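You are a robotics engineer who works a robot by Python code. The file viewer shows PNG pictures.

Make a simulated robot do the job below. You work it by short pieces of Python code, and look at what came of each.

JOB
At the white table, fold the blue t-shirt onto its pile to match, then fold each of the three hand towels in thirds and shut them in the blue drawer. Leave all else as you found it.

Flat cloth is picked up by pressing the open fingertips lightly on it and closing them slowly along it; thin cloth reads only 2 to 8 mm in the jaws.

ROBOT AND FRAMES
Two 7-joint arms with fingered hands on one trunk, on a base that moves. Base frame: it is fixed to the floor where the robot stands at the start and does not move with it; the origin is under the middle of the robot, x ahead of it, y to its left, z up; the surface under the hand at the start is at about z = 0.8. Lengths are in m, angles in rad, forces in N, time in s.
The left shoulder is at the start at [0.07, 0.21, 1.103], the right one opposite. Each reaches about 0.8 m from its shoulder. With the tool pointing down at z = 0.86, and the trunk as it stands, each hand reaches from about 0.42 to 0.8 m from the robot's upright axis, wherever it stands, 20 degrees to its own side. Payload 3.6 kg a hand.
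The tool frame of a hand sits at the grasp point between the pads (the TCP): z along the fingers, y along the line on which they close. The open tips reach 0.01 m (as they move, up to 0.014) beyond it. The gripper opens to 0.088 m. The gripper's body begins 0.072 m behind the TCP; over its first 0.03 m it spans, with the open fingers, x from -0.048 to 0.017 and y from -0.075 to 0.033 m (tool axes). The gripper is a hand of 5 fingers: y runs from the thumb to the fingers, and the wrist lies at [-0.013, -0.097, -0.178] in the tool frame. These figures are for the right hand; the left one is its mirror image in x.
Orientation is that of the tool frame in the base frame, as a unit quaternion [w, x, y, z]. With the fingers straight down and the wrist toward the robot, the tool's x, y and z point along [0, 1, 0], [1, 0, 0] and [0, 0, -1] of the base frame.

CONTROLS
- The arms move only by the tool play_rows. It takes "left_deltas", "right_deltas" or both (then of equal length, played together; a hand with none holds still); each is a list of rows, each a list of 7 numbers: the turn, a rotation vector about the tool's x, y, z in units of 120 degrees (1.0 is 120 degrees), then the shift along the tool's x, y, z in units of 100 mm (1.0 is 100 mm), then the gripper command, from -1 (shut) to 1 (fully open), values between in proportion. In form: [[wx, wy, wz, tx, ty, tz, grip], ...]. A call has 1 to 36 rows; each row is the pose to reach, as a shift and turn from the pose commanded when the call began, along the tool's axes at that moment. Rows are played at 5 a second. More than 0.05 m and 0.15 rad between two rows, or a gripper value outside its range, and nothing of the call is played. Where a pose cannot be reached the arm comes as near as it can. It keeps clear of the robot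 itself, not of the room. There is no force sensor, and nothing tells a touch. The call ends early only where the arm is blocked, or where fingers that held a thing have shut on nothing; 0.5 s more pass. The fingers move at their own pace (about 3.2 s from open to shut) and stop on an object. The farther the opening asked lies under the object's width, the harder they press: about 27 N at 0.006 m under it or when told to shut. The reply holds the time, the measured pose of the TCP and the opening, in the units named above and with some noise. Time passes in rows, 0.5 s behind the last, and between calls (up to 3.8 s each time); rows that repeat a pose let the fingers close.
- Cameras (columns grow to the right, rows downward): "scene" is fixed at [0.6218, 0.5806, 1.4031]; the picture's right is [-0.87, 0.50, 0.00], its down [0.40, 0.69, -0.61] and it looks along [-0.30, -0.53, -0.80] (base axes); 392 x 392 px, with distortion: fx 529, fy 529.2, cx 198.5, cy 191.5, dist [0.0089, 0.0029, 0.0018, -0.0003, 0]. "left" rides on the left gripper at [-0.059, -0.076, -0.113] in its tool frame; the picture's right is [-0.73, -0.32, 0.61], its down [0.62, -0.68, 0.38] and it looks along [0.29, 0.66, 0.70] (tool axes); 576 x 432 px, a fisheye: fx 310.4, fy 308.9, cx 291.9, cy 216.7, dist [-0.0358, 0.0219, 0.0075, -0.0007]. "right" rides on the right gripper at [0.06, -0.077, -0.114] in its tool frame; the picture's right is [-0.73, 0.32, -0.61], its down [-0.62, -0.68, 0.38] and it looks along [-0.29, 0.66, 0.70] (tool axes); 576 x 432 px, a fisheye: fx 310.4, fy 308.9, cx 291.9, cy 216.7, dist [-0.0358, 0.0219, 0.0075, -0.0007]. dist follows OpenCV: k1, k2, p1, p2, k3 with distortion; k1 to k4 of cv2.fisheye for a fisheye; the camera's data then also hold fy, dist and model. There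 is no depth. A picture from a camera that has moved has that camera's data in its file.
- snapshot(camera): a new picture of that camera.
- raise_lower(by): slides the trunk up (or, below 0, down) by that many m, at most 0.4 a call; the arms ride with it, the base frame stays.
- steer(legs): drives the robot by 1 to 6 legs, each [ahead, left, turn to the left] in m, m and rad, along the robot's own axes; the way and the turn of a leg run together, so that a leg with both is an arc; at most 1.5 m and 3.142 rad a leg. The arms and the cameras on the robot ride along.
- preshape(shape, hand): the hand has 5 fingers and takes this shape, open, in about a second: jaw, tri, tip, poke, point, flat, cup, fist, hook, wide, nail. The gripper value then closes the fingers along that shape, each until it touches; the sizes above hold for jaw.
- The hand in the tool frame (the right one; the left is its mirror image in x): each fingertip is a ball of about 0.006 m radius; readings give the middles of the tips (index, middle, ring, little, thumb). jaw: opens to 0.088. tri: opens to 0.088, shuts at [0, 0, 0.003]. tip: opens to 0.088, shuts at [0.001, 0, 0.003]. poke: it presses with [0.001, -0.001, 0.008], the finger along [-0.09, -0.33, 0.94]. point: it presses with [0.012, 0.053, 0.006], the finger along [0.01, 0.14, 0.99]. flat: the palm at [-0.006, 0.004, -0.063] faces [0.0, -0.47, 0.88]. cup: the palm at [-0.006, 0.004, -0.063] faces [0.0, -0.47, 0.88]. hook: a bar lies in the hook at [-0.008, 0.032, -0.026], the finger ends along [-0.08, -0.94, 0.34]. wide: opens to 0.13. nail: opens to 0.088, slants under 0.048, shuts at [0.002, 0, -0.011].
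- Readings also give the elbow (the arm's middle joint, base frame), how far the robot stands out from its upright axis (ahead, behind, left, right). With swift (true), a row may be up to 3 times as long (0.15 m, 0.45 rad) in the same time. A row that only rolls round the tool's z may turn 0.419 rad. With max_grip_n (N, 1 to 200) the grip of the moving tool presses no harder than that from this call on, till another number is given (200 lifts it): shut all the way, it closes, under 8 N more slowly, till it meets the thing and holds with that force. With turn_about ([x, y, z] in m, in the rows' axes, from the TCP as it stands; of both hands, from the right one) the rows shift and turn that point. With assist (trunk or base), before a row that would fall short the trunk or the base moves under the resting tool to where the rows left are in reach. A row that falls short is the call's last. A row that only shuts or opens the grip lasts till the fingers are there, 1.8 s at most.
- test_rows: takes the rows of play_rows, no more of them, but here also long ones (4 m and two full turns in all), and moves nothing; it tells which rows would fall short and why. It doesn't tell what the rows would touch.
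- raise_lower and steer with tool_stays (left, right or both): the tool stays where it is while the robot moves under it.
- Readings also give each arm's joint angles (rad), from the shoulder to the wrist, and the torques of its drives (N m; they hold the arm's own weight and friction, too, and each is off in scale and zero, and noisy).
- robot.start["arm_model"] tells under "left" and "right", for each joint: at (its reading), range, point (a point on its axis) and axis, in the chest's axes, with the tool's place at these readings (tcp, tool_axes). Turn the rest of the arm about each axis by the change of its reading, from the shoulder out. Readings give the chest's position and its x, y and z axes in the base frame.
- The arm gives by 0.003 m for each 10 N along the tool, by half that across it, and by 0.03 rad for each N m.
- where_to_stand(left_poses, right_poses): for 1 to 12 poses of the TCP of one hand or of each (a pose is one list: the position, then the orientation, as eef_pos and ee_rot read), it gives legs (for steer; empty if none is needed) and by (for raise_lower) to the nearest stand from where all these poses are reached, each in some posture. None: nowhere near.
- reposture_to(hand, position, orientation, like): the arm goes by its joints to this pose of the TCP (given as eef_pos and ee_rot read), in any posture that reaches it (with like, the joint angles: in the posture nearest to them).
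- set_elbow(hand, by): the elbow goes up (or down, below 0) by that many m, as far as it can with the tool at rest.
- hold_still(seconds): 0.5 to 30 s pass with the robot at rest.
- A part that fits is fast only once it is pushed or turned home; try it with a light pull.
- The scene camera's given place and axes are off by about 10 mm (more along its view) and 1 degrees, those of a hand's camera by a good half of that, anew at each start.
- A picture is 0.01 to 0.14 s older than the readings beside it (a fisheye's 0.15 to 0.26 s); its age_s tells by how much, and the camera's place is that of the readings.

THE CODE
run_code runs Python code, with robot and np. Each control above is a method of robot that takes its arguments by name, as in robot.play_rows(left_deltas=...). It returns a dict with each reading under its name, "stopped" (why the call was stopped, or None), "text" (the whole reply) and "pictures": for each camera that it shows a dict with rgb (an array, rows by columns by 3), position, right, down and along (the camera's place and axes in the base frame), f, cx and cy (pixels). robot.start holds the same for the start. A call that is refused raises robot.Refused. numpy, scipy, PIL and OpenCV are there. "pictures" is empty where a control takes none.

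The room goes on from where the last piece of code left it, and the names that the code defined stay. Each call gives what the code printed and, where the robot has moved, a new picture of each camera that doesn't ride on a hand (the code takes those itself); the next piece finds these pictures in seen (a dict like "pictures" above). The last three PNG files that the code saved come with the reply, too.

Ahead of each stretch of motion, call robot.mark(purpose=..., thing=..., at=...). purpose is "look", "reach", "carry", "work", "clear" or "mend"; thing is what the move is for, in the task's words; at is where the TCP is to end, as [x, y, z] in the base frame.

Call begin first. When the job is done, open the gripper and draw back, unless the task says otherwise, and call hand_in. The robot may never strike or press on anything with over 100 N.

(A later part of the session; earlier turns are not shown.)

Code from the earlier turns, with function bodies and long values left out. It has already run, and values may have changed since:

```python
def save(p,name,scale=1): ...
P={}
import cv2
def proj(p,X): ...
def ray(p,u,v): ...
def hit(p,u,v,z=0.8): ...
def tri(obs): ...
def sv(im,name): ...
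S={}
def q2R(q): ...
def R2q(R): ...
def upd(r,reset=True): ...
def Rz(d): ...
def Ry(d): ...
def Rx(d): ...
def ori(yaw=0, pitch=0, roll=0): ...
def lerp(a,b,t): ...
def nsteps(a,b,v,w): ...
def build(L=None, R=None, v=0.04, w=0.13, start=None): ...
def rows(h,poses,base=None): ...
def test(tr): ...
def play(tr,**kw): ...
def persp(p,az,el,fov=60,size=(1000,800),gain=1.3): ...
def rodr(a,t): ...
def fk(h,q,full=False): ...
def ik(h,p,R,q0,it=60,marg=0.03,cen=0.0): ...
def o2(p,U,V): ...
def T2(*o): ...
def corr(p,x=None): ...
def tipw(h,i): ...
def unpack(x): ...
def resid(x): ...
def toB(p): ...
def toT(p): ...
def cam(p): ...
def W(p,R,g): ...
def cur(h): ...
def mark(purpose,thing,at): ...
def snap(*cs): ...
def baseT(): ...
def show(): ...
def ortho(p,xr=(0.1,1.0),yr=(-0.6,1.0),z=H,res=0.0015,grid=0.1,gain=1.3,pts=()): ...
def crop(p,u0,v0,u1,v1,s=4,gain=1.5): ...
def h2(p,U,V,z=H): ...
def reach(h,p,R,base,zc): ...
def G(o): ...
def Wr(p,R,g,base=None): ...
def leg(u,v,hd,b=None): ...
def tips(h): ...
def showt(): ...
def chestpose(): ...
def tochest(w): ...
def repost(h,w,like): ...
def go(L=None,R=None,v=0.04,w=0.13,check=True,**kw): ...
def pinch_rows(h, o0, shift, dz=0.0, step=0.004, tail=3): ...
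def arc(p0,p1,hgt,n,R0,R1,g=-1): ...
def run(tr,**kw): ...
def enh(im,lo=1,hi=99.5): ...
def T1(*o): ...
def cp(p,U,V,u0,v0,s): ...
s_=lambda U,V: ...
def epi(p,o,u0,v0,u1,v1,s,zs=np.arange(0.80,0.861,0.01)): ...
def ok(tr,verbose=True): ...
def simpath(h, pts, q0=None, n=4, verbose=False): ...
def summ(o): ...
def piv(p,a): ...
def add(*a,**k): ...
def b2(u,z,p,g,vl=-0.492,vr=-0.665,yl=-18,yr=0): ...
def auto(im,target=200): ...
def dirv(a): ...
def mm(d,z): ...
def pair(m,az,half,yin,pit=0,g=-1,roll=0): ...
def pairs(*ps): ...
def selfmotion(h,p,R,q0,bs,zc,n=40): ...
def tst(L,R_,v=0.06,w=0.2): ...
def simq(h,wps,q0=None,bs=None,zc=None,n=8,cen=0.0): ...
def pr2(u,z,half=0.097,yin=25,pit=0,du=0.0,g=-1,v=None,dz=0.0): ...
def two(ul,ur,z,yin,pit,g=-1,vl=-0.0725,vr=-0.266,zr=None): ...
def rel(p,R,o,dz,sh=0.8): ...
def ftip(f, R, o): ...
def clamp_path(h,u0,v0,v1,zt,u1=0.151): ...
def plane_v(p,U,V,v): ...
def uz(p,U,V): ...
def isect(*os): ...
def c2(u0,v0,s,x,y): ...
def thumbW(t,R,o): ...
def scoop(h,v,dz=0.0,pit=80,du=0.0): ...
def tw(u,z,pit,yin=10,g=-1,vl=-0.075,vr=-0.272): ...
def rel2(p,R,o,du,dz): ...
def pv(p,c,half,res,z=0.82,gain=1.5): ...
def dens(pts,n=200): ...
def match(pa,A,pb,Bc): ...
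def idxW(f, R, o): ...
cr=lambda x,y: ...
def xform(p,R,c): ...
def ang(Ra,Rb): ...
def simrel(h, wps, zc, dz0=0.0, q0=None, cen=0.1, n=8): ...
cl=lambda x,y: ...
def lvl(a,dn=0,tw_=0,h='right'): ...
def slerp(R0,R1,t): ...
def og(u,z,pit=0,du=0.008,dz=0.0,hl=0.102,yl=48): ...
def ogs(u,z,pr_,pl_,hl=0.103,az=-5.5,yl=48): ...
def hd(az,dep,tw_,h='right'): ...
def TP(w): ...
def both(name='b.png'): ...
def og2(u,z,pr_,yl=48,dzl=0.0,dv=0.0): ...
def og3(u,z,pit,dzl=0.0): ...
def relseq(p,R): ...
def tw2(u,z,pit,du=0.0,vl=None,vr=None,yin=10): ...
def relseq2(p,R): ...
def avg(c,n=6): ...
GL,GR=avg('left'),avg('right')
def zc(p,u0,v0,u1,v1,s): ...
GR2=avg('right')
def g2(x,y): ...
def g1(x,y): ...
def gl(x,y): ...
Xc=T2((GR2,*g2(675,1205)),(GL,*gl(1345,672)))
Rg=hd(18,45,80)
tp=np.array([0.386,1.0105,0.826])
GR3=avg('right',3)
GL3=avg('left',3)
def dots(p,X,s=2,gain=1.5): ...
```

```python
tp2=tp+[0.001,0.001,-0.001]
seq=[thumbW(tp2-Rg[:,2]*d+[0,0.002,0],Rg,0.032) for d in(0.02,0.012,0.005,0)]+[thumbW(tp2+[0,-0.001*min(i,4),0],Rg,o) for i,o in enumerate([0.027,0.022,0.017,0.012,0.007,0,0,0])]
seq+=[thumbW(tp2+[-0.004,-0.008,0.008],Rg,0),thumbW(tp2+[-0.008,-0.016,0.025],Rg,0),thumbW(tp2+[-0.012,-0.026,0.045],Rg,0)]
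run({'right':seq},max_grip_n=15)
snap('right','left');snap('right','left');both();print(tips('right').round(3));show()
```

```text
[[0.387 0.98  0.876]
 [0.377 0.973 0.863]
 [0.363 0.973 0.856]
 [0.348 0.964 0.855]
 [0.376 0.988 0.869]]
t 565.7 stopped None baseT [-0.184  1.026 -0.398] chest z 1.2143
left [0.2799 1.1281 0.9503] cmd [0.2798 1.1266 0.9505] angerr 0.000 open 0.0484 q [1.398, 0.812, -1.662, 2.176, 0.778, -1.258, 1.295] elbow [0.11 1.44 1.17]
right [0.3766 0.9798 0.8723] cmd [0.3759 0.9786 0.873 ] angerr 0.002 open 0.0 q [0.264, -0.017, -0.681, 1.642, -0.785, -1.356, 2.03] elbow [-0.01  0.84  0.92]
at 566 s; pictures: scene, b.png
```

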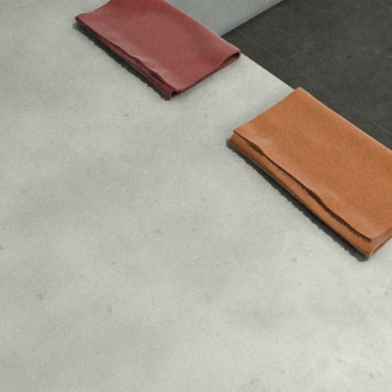

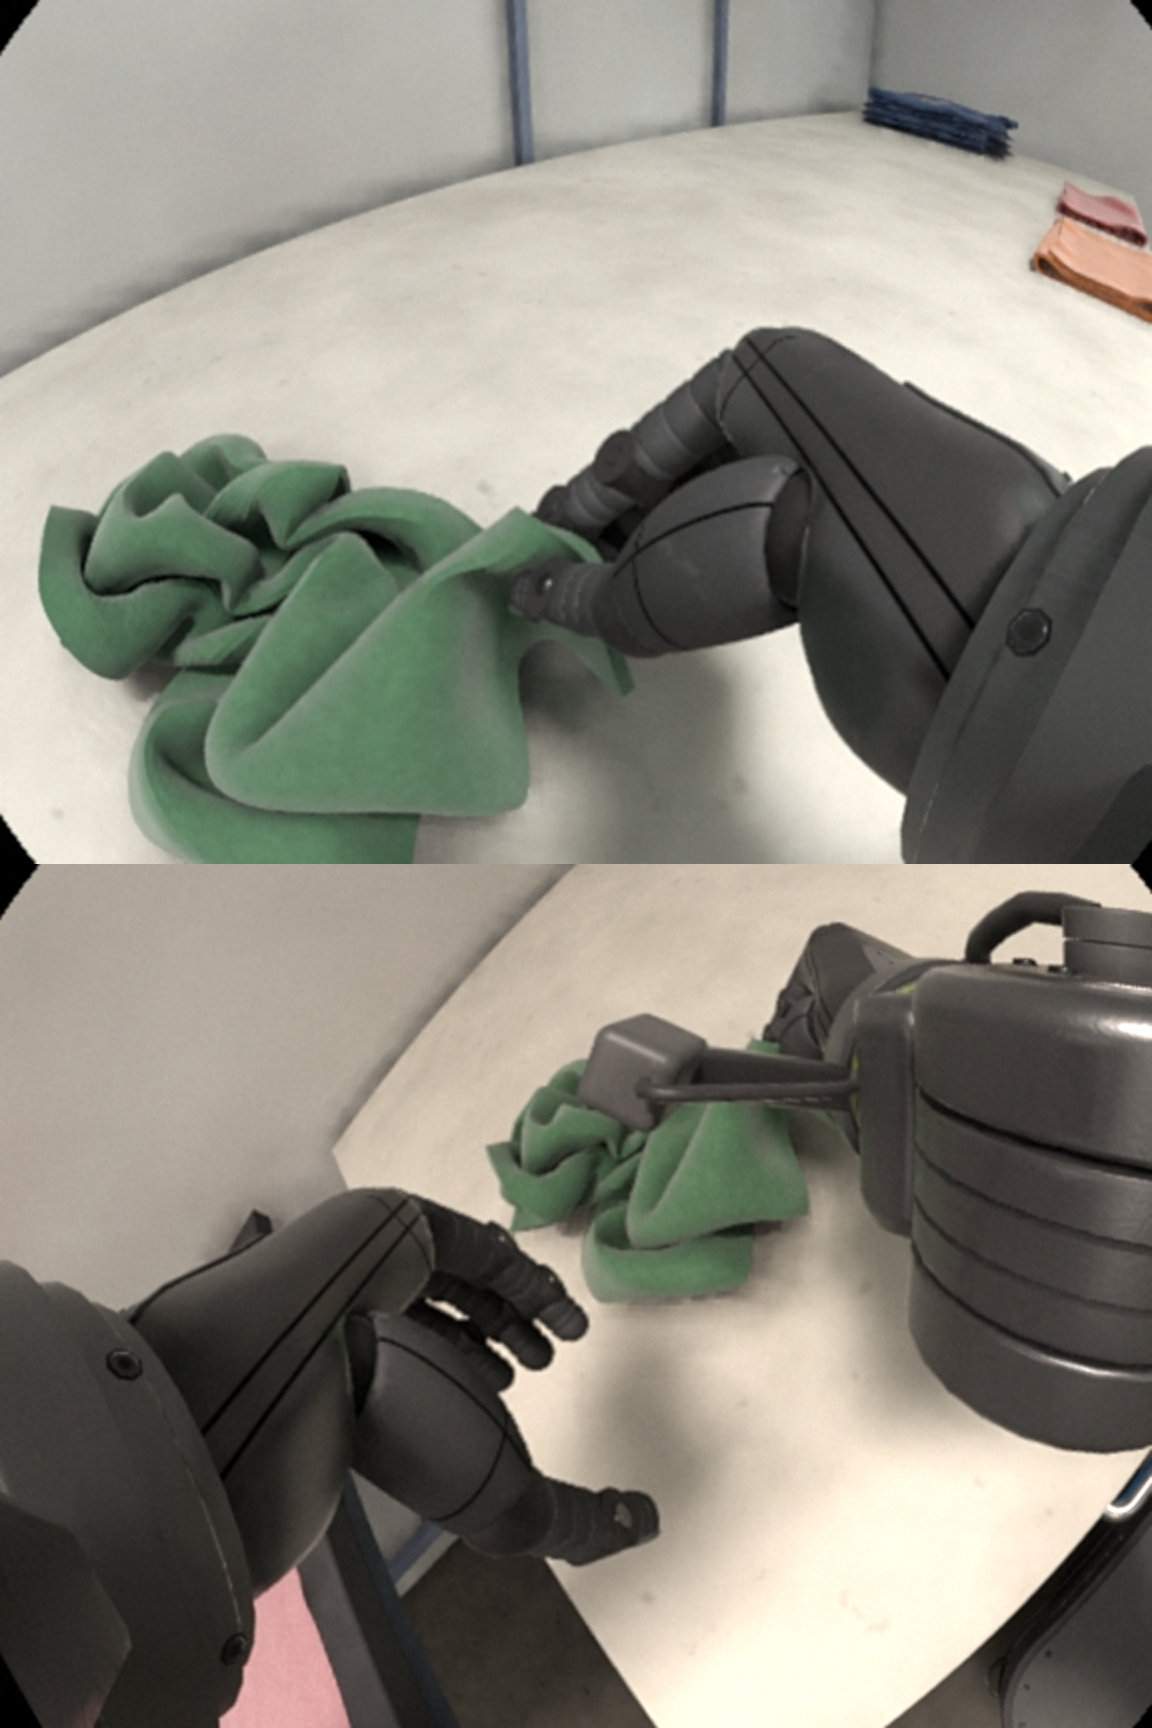

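```python
mark('carry','green hand towel',[0.32,0.91,1.085])
seq=[W([0.365,0.935,0.93],hd(20,38,80),-1),W([0.345,0.915,1.01],hd(22,28,80),-1),W([0.32,0.91,1.085],hd(24,20,80),-1)]
print(simq('right',seq,zc=1.214,cen=0.05))
Ls=[W([0.26,1.15,0.94],ori(-20,5),G(0.05)),W([0.24,1.16,0.92],ori(-30,15),G(0.05)),W([0.22,1.15,0.90],ori(-35,30),G(0.05))]
print(simq('left',Ls,zc=1.214,cen=0.05))
go(Ls,seq,v=0.025)
snap('right','left');snap('right','left');both();show()
```

```text
[(array([ 0.09, -0.1 , -0.45,  1.91, -0.83, -1.16,  1.77]), np.float64(0.0)), (array([ 0.04, -0.07, -0.41,  2.17, -0.76, -1.13,  1.69]), np.float64(0.0)), (array([ 0.05, -0.09, -0.41,  2.37, -0.7 , -1.17,  1.6 ]), np.float64(0.0))]
[(array([ 1.33,  0.99, -1.71,  2.31,  0.54, -1.08,  1.25]), np.float64(0.0)), (array([ 1.05,  1.16, -1.6 ,  2.36,  0.22, -0.81,  1.16]), np.float64(0.0)), (array([ 0.6 ,  1.2 , -1.39,  2.33, -0.45, -0.58,  1.46]), np.float64(0.0))]
t 569.7 stopped None baseT [-0.184  1.026 -0.398] chest z 1.2141
left [0.2206 1.151  0.9002] cmd [0.22 1.15 0.9 ] angerr 0.004 open 0.0484 q [0.838, 1.199, -1.651, 2.334, -0.517, -0.63, 1.585] elbow [-0.01  1.51  1.12]
right [0.3205 0.9116 1.0847] cmd [0.32  0.91  1.085] angerr 0.003 open 0.0 q [0.164, 0.145, -0.532, 2.381, -0.681, -1.337, 1.815] elbow [-0.04  0.79  0.92]
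at 570 s; pictures: scene, b.png
```

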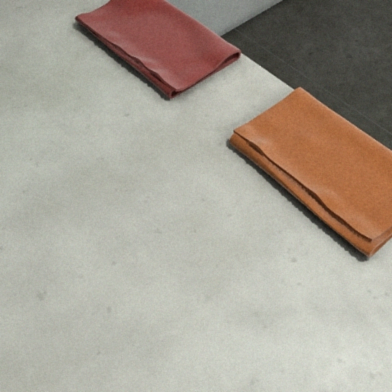

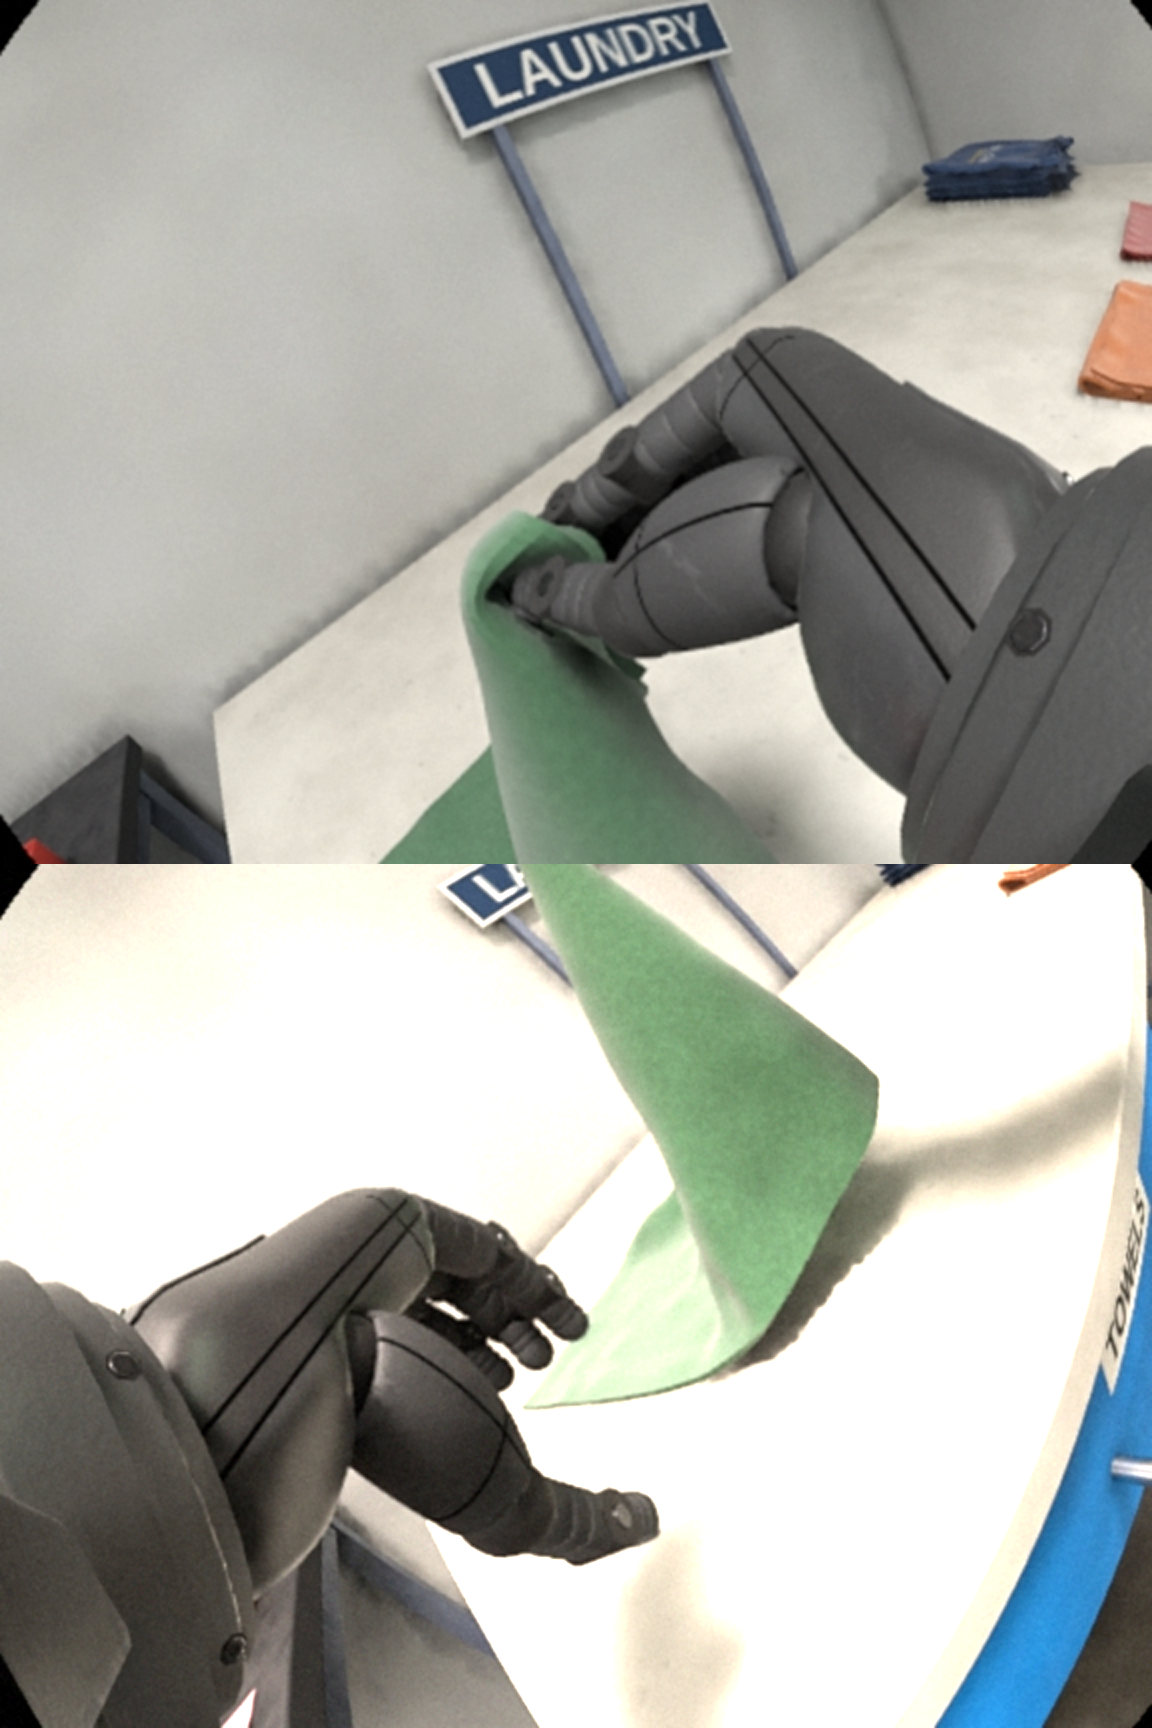

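```python
SL1,SR1=avg('left',3),P['right']
pr=toT(S['right_eef_pos']);d=ray(SL1,(878-.5)/2,(216-.5)/2);c0=SL1['position']
for t_ in np.arange(0.2,0.42,0.02):
    X=c0+t_*d;print(round(t_,2),X.round(3),round(np.linalg.norm(X-pr),3))
print('c3',h2(SL1,527,543,0.803),'touch',h2(SL1,720,508,0.803),'shadow tip',h2(SL1,915,320,0.80),h2(SL1,860,380,0.8),h2(SL1,790,470,0.8),'far',h2(SL1,648,350,0.803))
sv(cv2.resize(SL1['rgb'][0:290,240:480],None,fx=4,fy=4,interpolation=cv2.INTER_CUBIC),'a.png')
print(lvl(-28,12,-15,'left').round(2))
```

```text
0.2 [0.191 1.021 0.901] 0.25
0.22 [0.202 1.006 0.895] 0.243
0.24 [0.214 0.991 0.888] 0.237
0.26 [0.226 0.975 0.882] 0.233
0.28 [0.237 0.96  0.876] 0.23
0.3 [0.249 0.945 0.87 ] 0.229
0.32 [0.26  0.93  0.864] 0.23
0.34 [0.272 0.915 0.857] 0.233
0.36 [0.283 0.9   0.851] 0.237
0.38 [0.295 0.885 0.845] 0.243
0.4 [0.307 0.87  0.839] 0.25
c3 [0.54372099 1.12831031 0.803     ] touch [0.33800907 1.06960197 0.803     ] shadow tip [0.27728622 0.93306132 0.8       ] [0.29567426 0.97784666 0.8       ] [0.30774137 1.04018057 0.8       ] far [0.63236602 0.88957008 0.803     ]
[[-0.06  0.5   0.86]
 [ 0.32  0.83 -0.46]
 [-0.94  0.25 -0.21]]
at 572 s; pictures: a.png
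```

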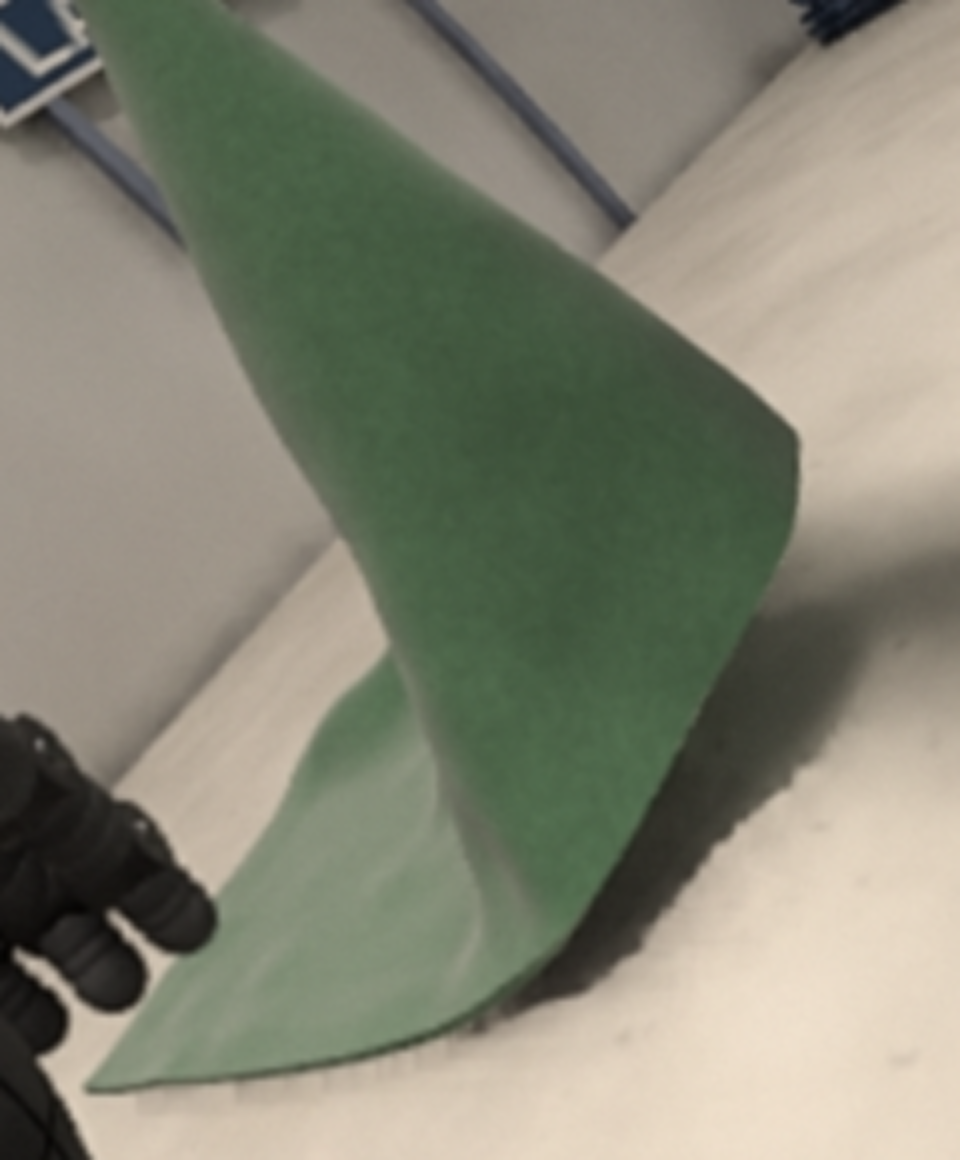

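```python
mark('carry','green hand towel',[0.18,1.03,1.09])
r=robot.steer(legs=[leg(-0.34,1.07,0)]);upd(r,True);print(baseT(),r['stopped'],cur('right')[0],cur('left')[0])
seq=[W([0.18,1.0,1.09],hd(22,18,80),-1),W([0.19,1.035,1.09],hd(22,14,80),-1)]
Ls=[W([0.06,1.17,0.89],hd(-33,38,35,'left'),G(0.05)),W([0.06,1.12,0.88],lvl(-25,12,-15,'left'),G(0.05))]
print(simq('right',seq,zc=1.214,cen=0.05));print(simq('left',Ls,zc=1.214,cen=0.05));print(tst(Ls,seq,0.02,0.14))
snap('right','left');snap('right','left');both()
```

```text
(np.float64(-0.34150493501764323), np.float64(1.0690277589279875), np.float64(0.28940947726036903)) None [0.16538342 0.95986418 1.0846    ] [0.06319945 1.19789052 0.8999    ]
[(array([ 0.12, -0.16, -0.52,  2.23, -0.9 , -1.17,  1.73]), np.float64(0.0)), (array([ 0.15, -0.18, -0.6 ,  2.11, -1.02, -1.13,  1.9 ]), np.float64(0.0))]
[(array([ 0.21,  0.9 , -1.26,  2.2 , -1.1 , -1.04,  2.19]), np.float64(0.0)), (array([-0.22,  0.29, -0.89,  1.9 , -1.55, -1.1 ,  2.83]), np.float64(0.0))]
(13, 'every row is in reach')
at 575 s; pictures: scene, b.png
```

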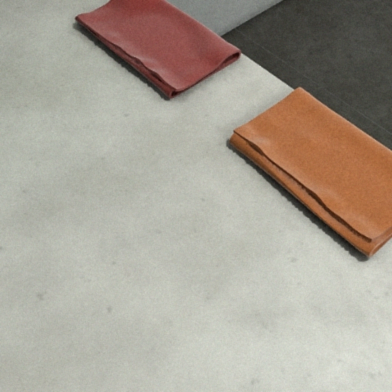

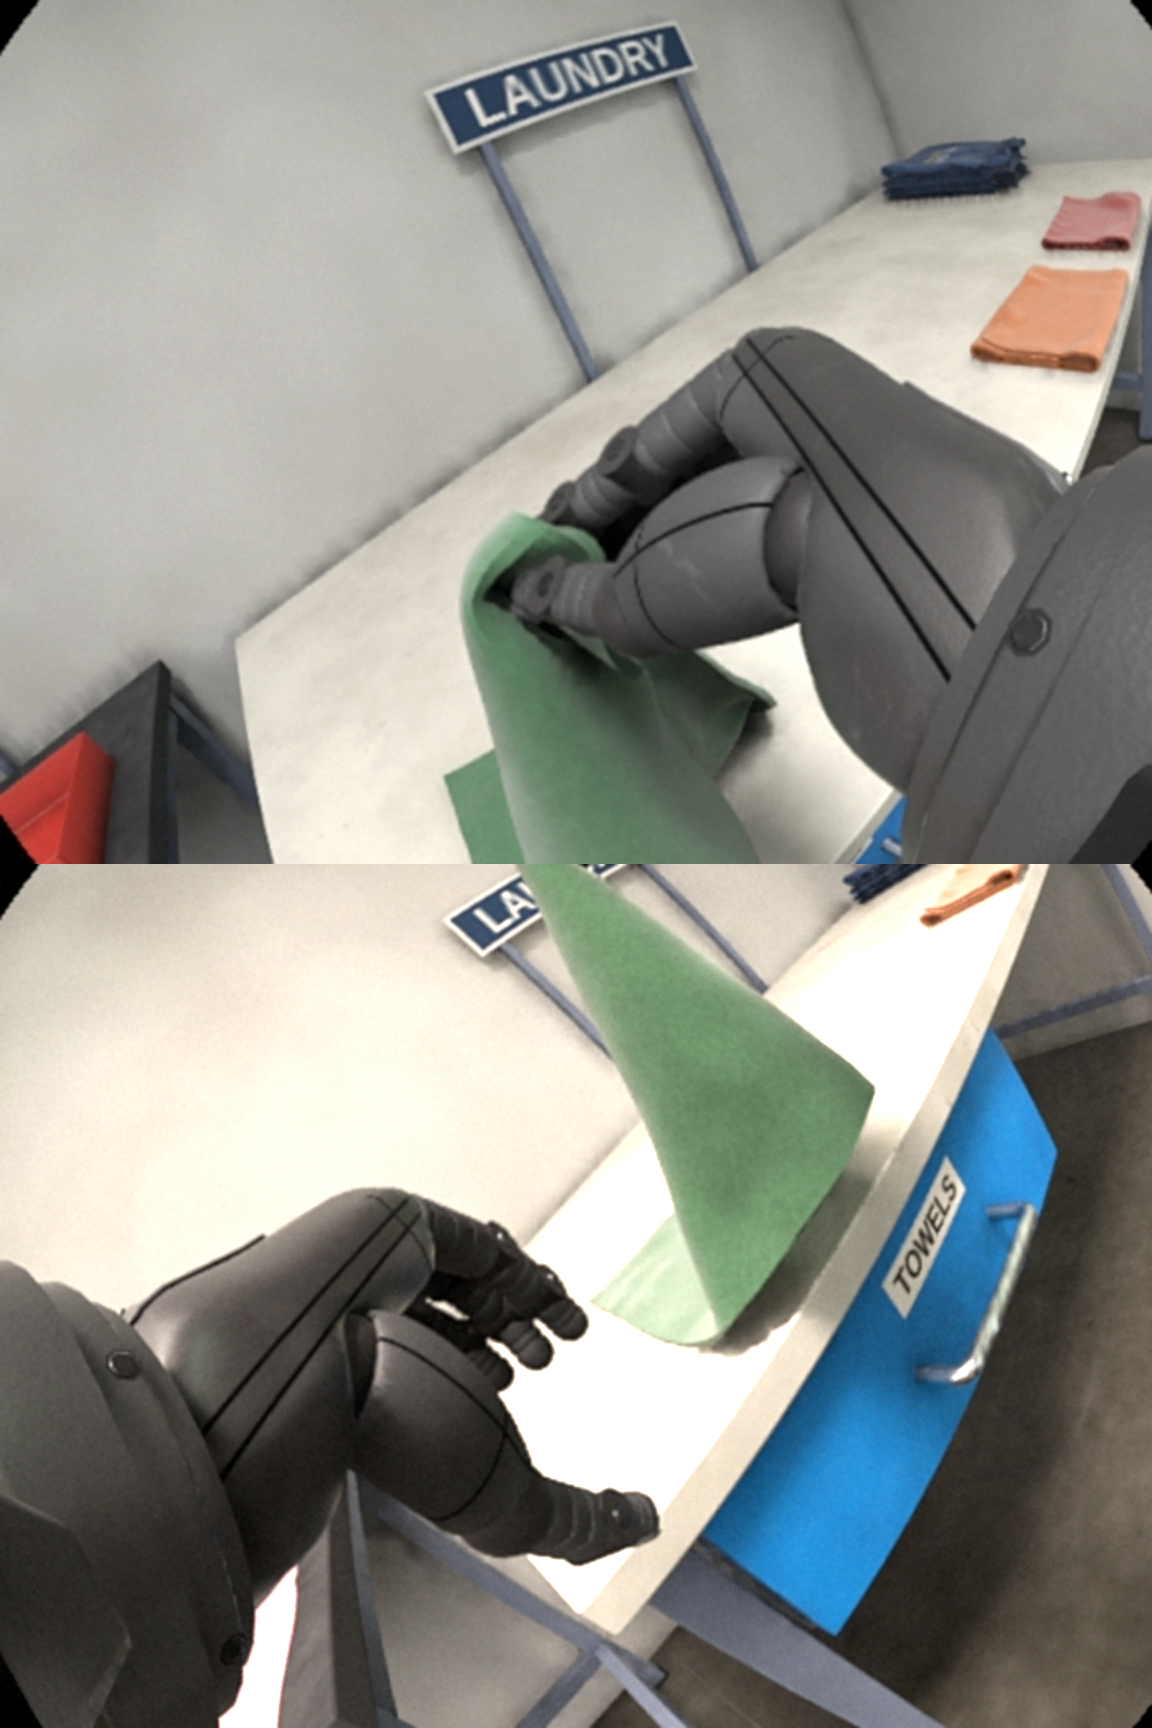

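```python
DRL1=avg('left',3);SR2=avg('right',3)
T2((DRL1,595,438),(SR2,445,776));print(h2(DRL1,595,438,0.803),h2(SR2,445,776,0.803))
print('c4',h2(SR2,775,707,0.803),h2(SR2,775,707,0.82),h2(SR2,748,705,0.81),h2(SR2,700,650,0.803),h2(SR2,718,780,0.803),h2(SR2,495,750,0.803))
print('T',h2(DRL1,700,482,0.805),h2(DRL1,672,355,0.803))
sv(np.clip(cv2.resize(SR2['rgb'][290:432,200:440],None,fx=6,fy=6,interpolation=cv2.INTER_CUBIC)*1.5,0,255).astype(np.uint8),'a.png')
sv(auto(ortho(SR2,(0.1,0.75),(0.7,1.27),0.803,0.0008,0.05,1.0)),'b.png')
```

```text
[0.4368 1.0624 0.7999] [0.0015 0.0015]
[0.42365776 1.06508654 0.803     ] [0.43501875 1.06315659 0.803     ]
c4 [0.26565161 0.85179686 0.803     ] [0.25524774 0.85858741 0.82      ] [0.27968152 0.86325794 0.81      ] [0.35631779 0.84080039 0.803     ] [0.25774593 0.91839279 0.803     ] [0.42302328 1.01502584 0.803     ]
T [0.21156035 1.10421019 0.805     ] [0.40328367 0.9624952  0.803     ]
at 578 s; pictures: a.png, b.png
```

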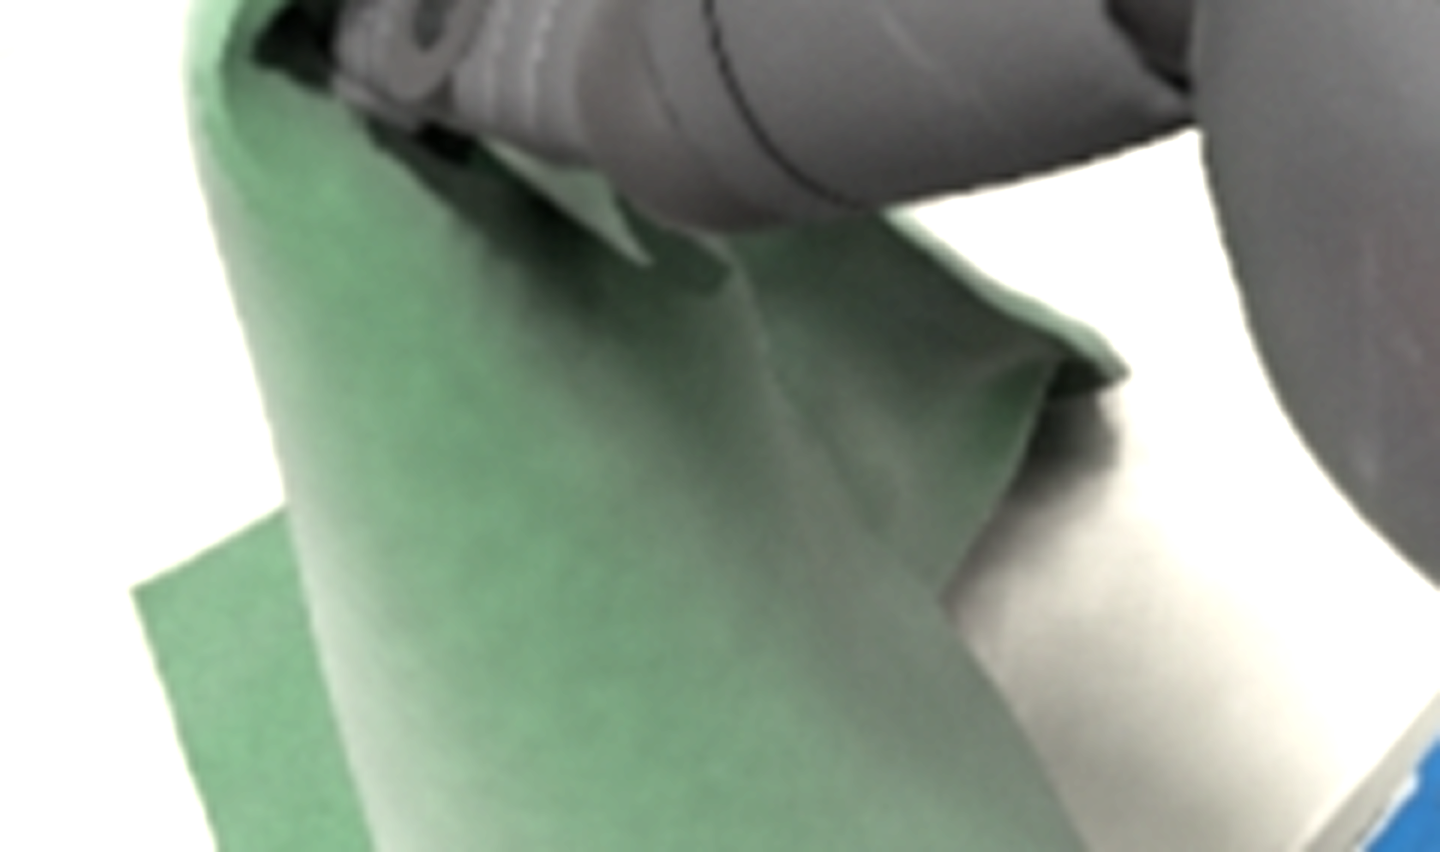

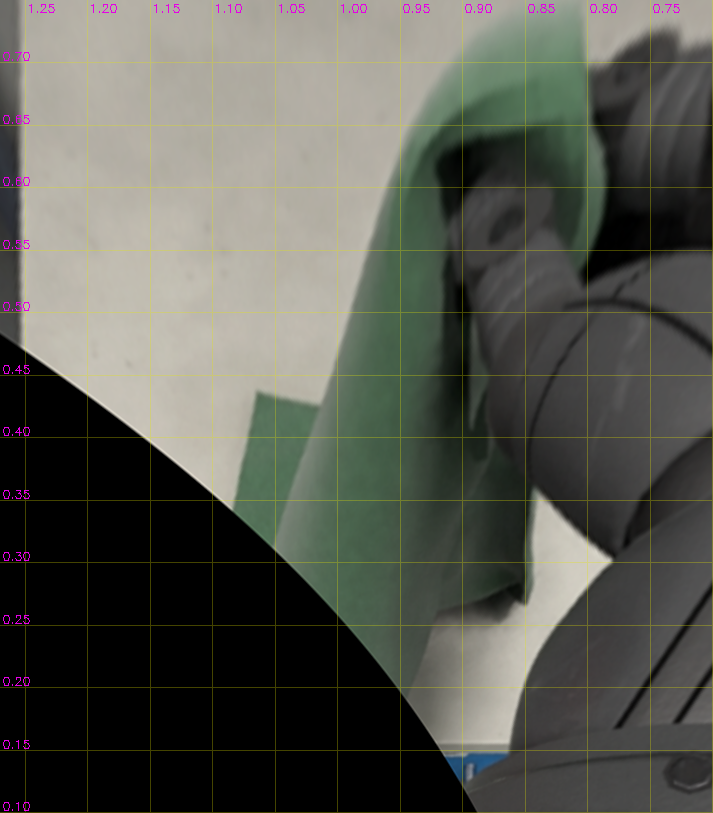

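```python
mark('carry','green hand towel',[0.28,1.07,0.86])
seq=[W([0.205,0.985,1.04],hd(25,22,80),-1),W([0.24,1.02,0.97],hd(28,28,80),-1),W([0.265,1.05,0.91],hd(30,35,80),-1),W([0.28,1.07,0.865],hd(32,42,78),-1)]
pl,RL,gl_=cur('left')
Ls=[W(pl+np.array([0.0,0.04,0.03])*f,ori(-35,30-10*f),G(0.046)) for f in(0.25,0.5,0.75,1)]
print(simq('right',seq,zc=1.214,cen=0.05))
go(Ls,seq,v=0.02)
snap('right','left');snap('right','left');both()
```

```text
[(array([ 0.11, -0.07, -0.45,  2.14, -0.76, -1.09,  1.76]), np.float64(0.0)), (array([ 0.18, -0.06, -0.48,  1.86, -0.76, -1.01,  1.85]), np.float64(0.0)), (array([ 0.28, -0.08, -0.54,  1.6 , -0.76, -1.  ,  1.92]), np.float64(0.0)), (array([ 0.37, -0.08, -0.6 ,  1.38, -0.72, -0.98,  1.93]), np.float64(0.0))]
at 582 s; pictures: scene, b.png
```

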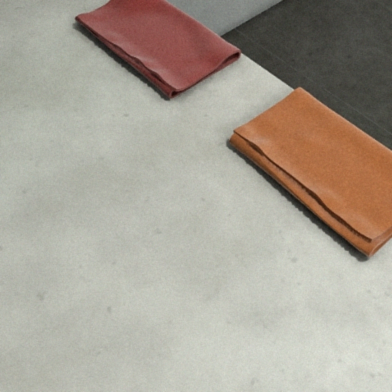

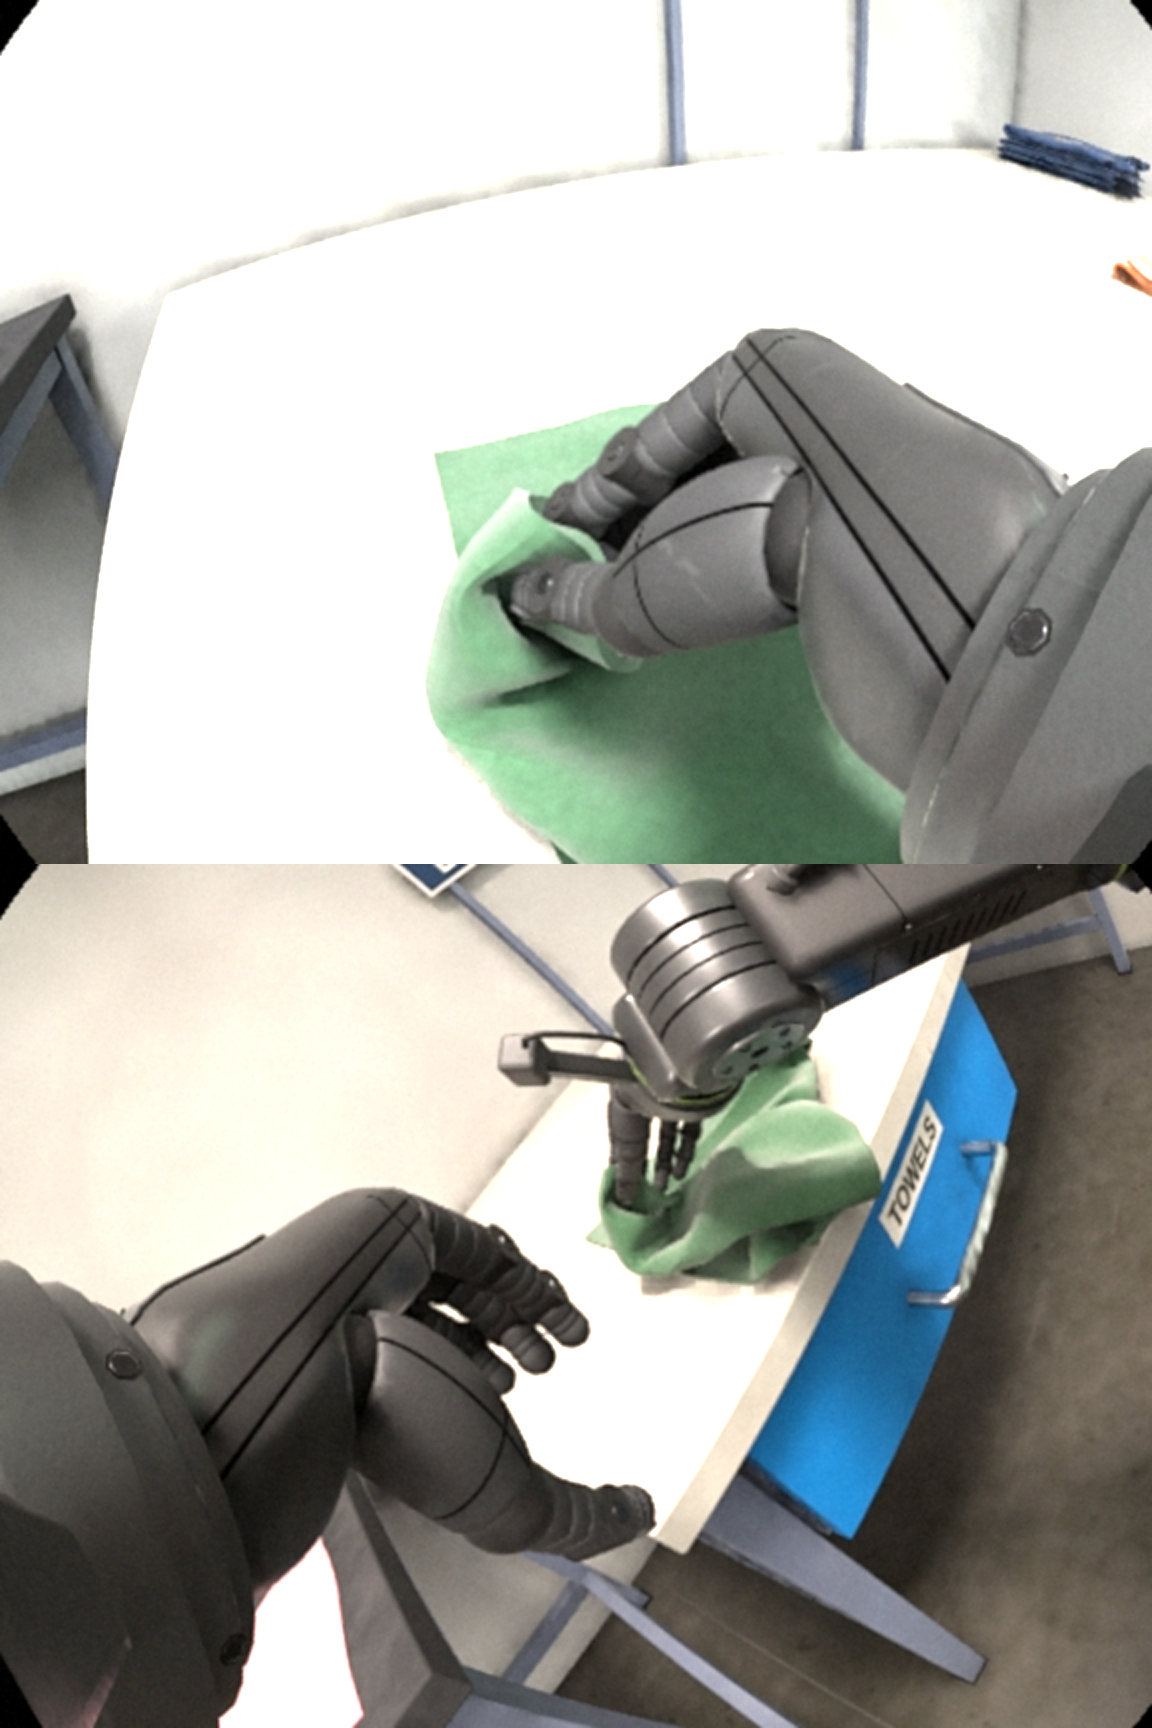

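```python
DRL2=avg('left',3)
pr,RR,_=cur('right');mark('clear','green hand towel',pr-RR[:,2]*0.06+[0,0,0.03])
seq=[W(pr,RR,G(0.012)),W(pr,RR,G(0.02)),W(pr-RR[:,2]*0.004,RR,G(0.028)),W(pr-RR[:,2]*0.012,RR,G(0.035)),W(pr-RR[:,2]*0.028,RR,G(0.042)),W(pr-RR[:,2]*0.05+[0,0,0.008],RR,G(0.046)),W(pr-RR[:,2]*0.07+[0,-0.005,0.02],RR,G(0.046))]
run({'right':seq})
snap('right','left');snap('right','left');both()
```

```text
at 585 s; pictures: scene, b.png
```

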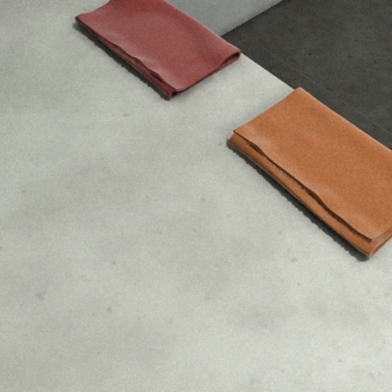

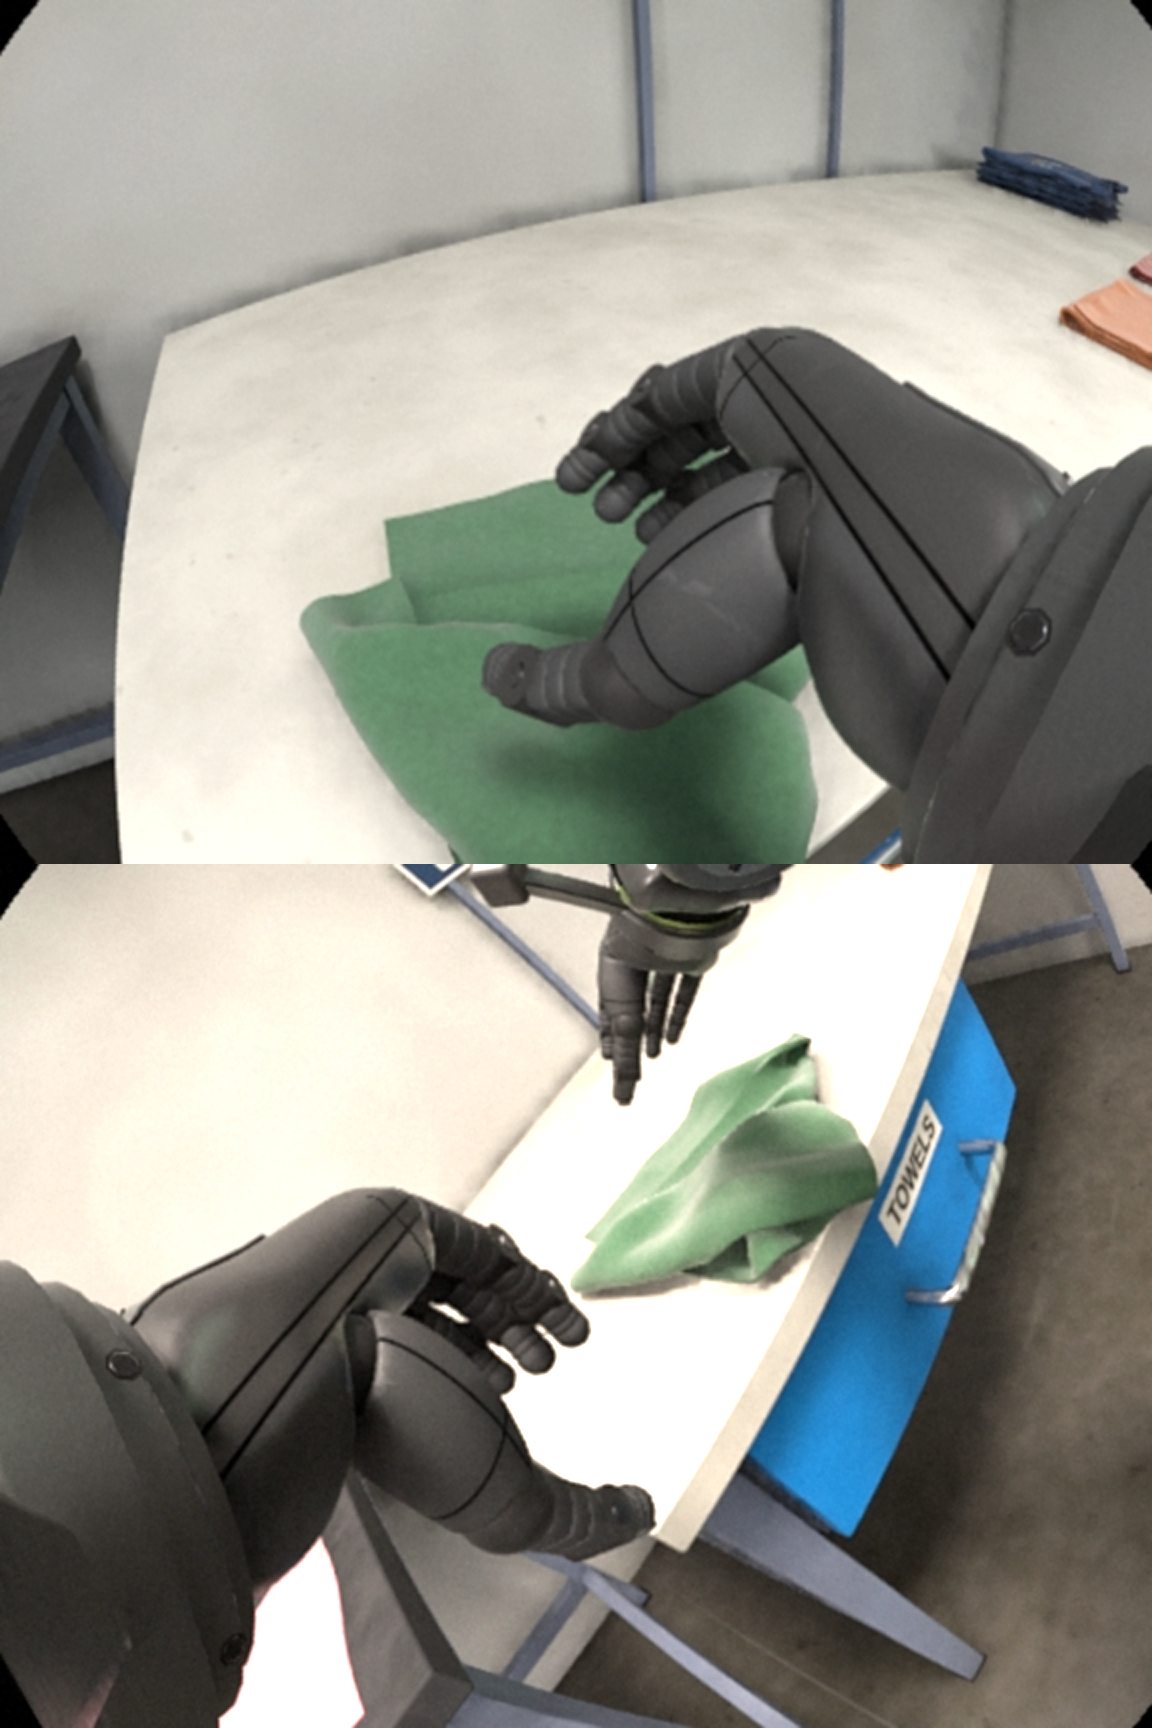

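```python
mark('reach','green hand towel: far corners',[0.34,0.95,0.91])
b=baseT()
Ls=[W([b[0]+0.46,b[1]+0.14,0.925],ori(-18,10),G(0.046)),W([b[0]+0.51,b[1]+0.11,0.915],ori(-3,0),G(0.046))]
Rs=[W([b[0]+0.53,b[1]-0.08,0.93],hd(18,62,35),G(0.046)),W([b[0]+0.49,b[1]-0.11,0.915],ori(3,0),G(0.046))]
go(Ls,Rs,v=0.035,w=0.14)
r=robot.steer(legs=[leg(-0.16,0.95,0)]);upd(r,True);print(baseT(),r['stopped'])
snap('right','left');GL,GR=avg('left',3),avg('right',3);both()
sv(np.hstack([pv(GL,(0.32,0.96),0.2,0.00047,0.804),pv(GR,(0.32,0.96),0.2,0.00047,0.804)]),'c.png');show()
```

```text
right hand would fall short: row 9, 10 (row 9: the arm would meet the robot's body; short by 0.012 m and 0.14 rad; another posture of the arm reaches the last pose; with assist the robot looks for a place from which the rows are in reach)
left fingertips at the last pose, as now bent (base frame): [[-0.047, 1.188, 0.912], [-0.049, 1.202, 0.912], [-0.05, 1.216, 0.915], [-0.051, 1.229, 0.925], [-0.105, 1.184, 0.913]]
right fingertips at the last pose, as now bent (base frame): [[-0.025, 0.981, 0.912], [-0.021, 0.967, 0.912], [-0.017, 0.954, 0.915], [-0.012, 0.942, 0.925], [-0.08, 0.961, 0.913]]
Traceback (most recent call last):
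  File "code253", line 5, in <module>
    go(Ls,Rs,v=0.035,w=0.14)
    ~~^^^^^^^^^^^^^^^^^^^^^^
  File "code25", line 12, in go
    print(r['text']); raise RuntimeError('not reachable, nothing moved')
                      ^^^^^^^^^^^^^^^^^^^^^^^^^^^^^^^^^^^^^^^^^^^^^^^^^^
RuntimeError: not reachable, nothing moved
at 585 s; pictures: scene
```

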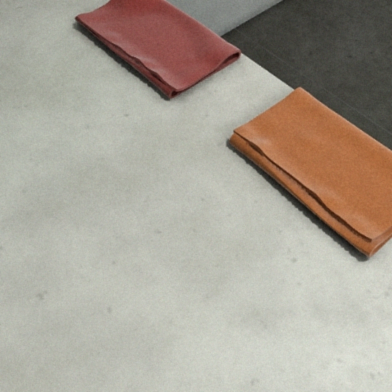

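```python
Ls=[W([b[0]+0.44,b[1]+0.15,0.925],ori(-25,14),G(0.046)),W([b[0]+0.48,b[1]+0.13,0.92],ori(-15,5),G(0.046)),W([b[0]+0.51,b[1]+0.11,0.915],ori(-5,0),G(0.046))]
for a1 in(35,50):
    Rs=[W([b[0]+0.54,b[1]-0.07,0.935],hd(a1,52,30),G(0.046)),W([b[0]+0.51,b[1]-0.11,0.93],ori(a1-5,18),G(0.046)),W([b[0]+0.49,b[1]-0.11,0.915],ori(8,0),G(0.046))]
    t_=tst(Ls,Rs,0.035,0.14);print(a1,t_)
    if 'every row' in t_: break
if 'every row' in t_:
    go(Ls,Rs,v=0.035,w=0.14,check=False)
    r=robot.steer(legs=[leg(-0.16,0.95,0)]);upd(r,True);print(baseT(),r['stopped'])
    snap('right','left');GL,GR=avg('left',3),avg('right',3);both()
    sv(np.hstack([pv(GL,(0.32,0.96),0.2,0.00047,0.804),pv(GR,(0.32,0.96),0.2,0.00047,0.804)]),'c.png');show()
```

```text
35 (16, 'every row is in reach')
50 (19, 'every row is in reach')
at 585 s; pictures: scene
```

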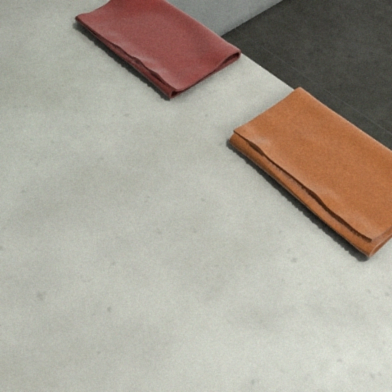

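```python
a1=35
Rs=[W([b[0]+0.54,b[1]-0.07,0.935],hd(a1,52,30),G(0.046)),W([b[0]+0.51,b[1]-0.11,0.93],ori(a1-5,18),G(0.046)),W([b[0]+0.49,b[1]-0.11,0.915],ori(8,0),G(0.046))]
go(Ls,Rs,v=0.035,w=0.14,check=False)
r=robot.steer(legs=[leg(-0.16,0.95,0)]);upd(r,True);print(baseT(),r['stopped'])
snap('right','left');GL,GR=avg('left',3),avg('right',3);both()
sv(np.hstack([pv(GL,(0.32,0.96),0.2,0.00047,0.804),pv(GR,(0.32,0.96),0.2,0.00047,0.804)]),'c.png');show()
```

```text
(np.float64(-0.15914882112928022), np.float64(0.9521670823616832), np.float64(-0.3408440973835347)) None
t 592.1 stopped None baseT [-0.159  0.952 -0.341] chest z 1.2137
left [0.3503 1.0573 0.9149] cmd [0.3503 1.0573 0.9149] angerr 0.000 open 0.0458 q [1.292, 0.742, -1.641, 2.0, 0.632, -1.227, 1.354] elbow [0.15 1.35 1.14]
right [0.3293 0.8363 0.9152] cmd [0.3293 0.8363 0.9152] angerr 0.000 open 0.0449 q [0.913, 0.763, -1.215, 2.084, 0.538, -1.372, 1.098] elbow [0.11 0.55 1.08]
at 592 s; pictures: scene, b.png, c.png
```

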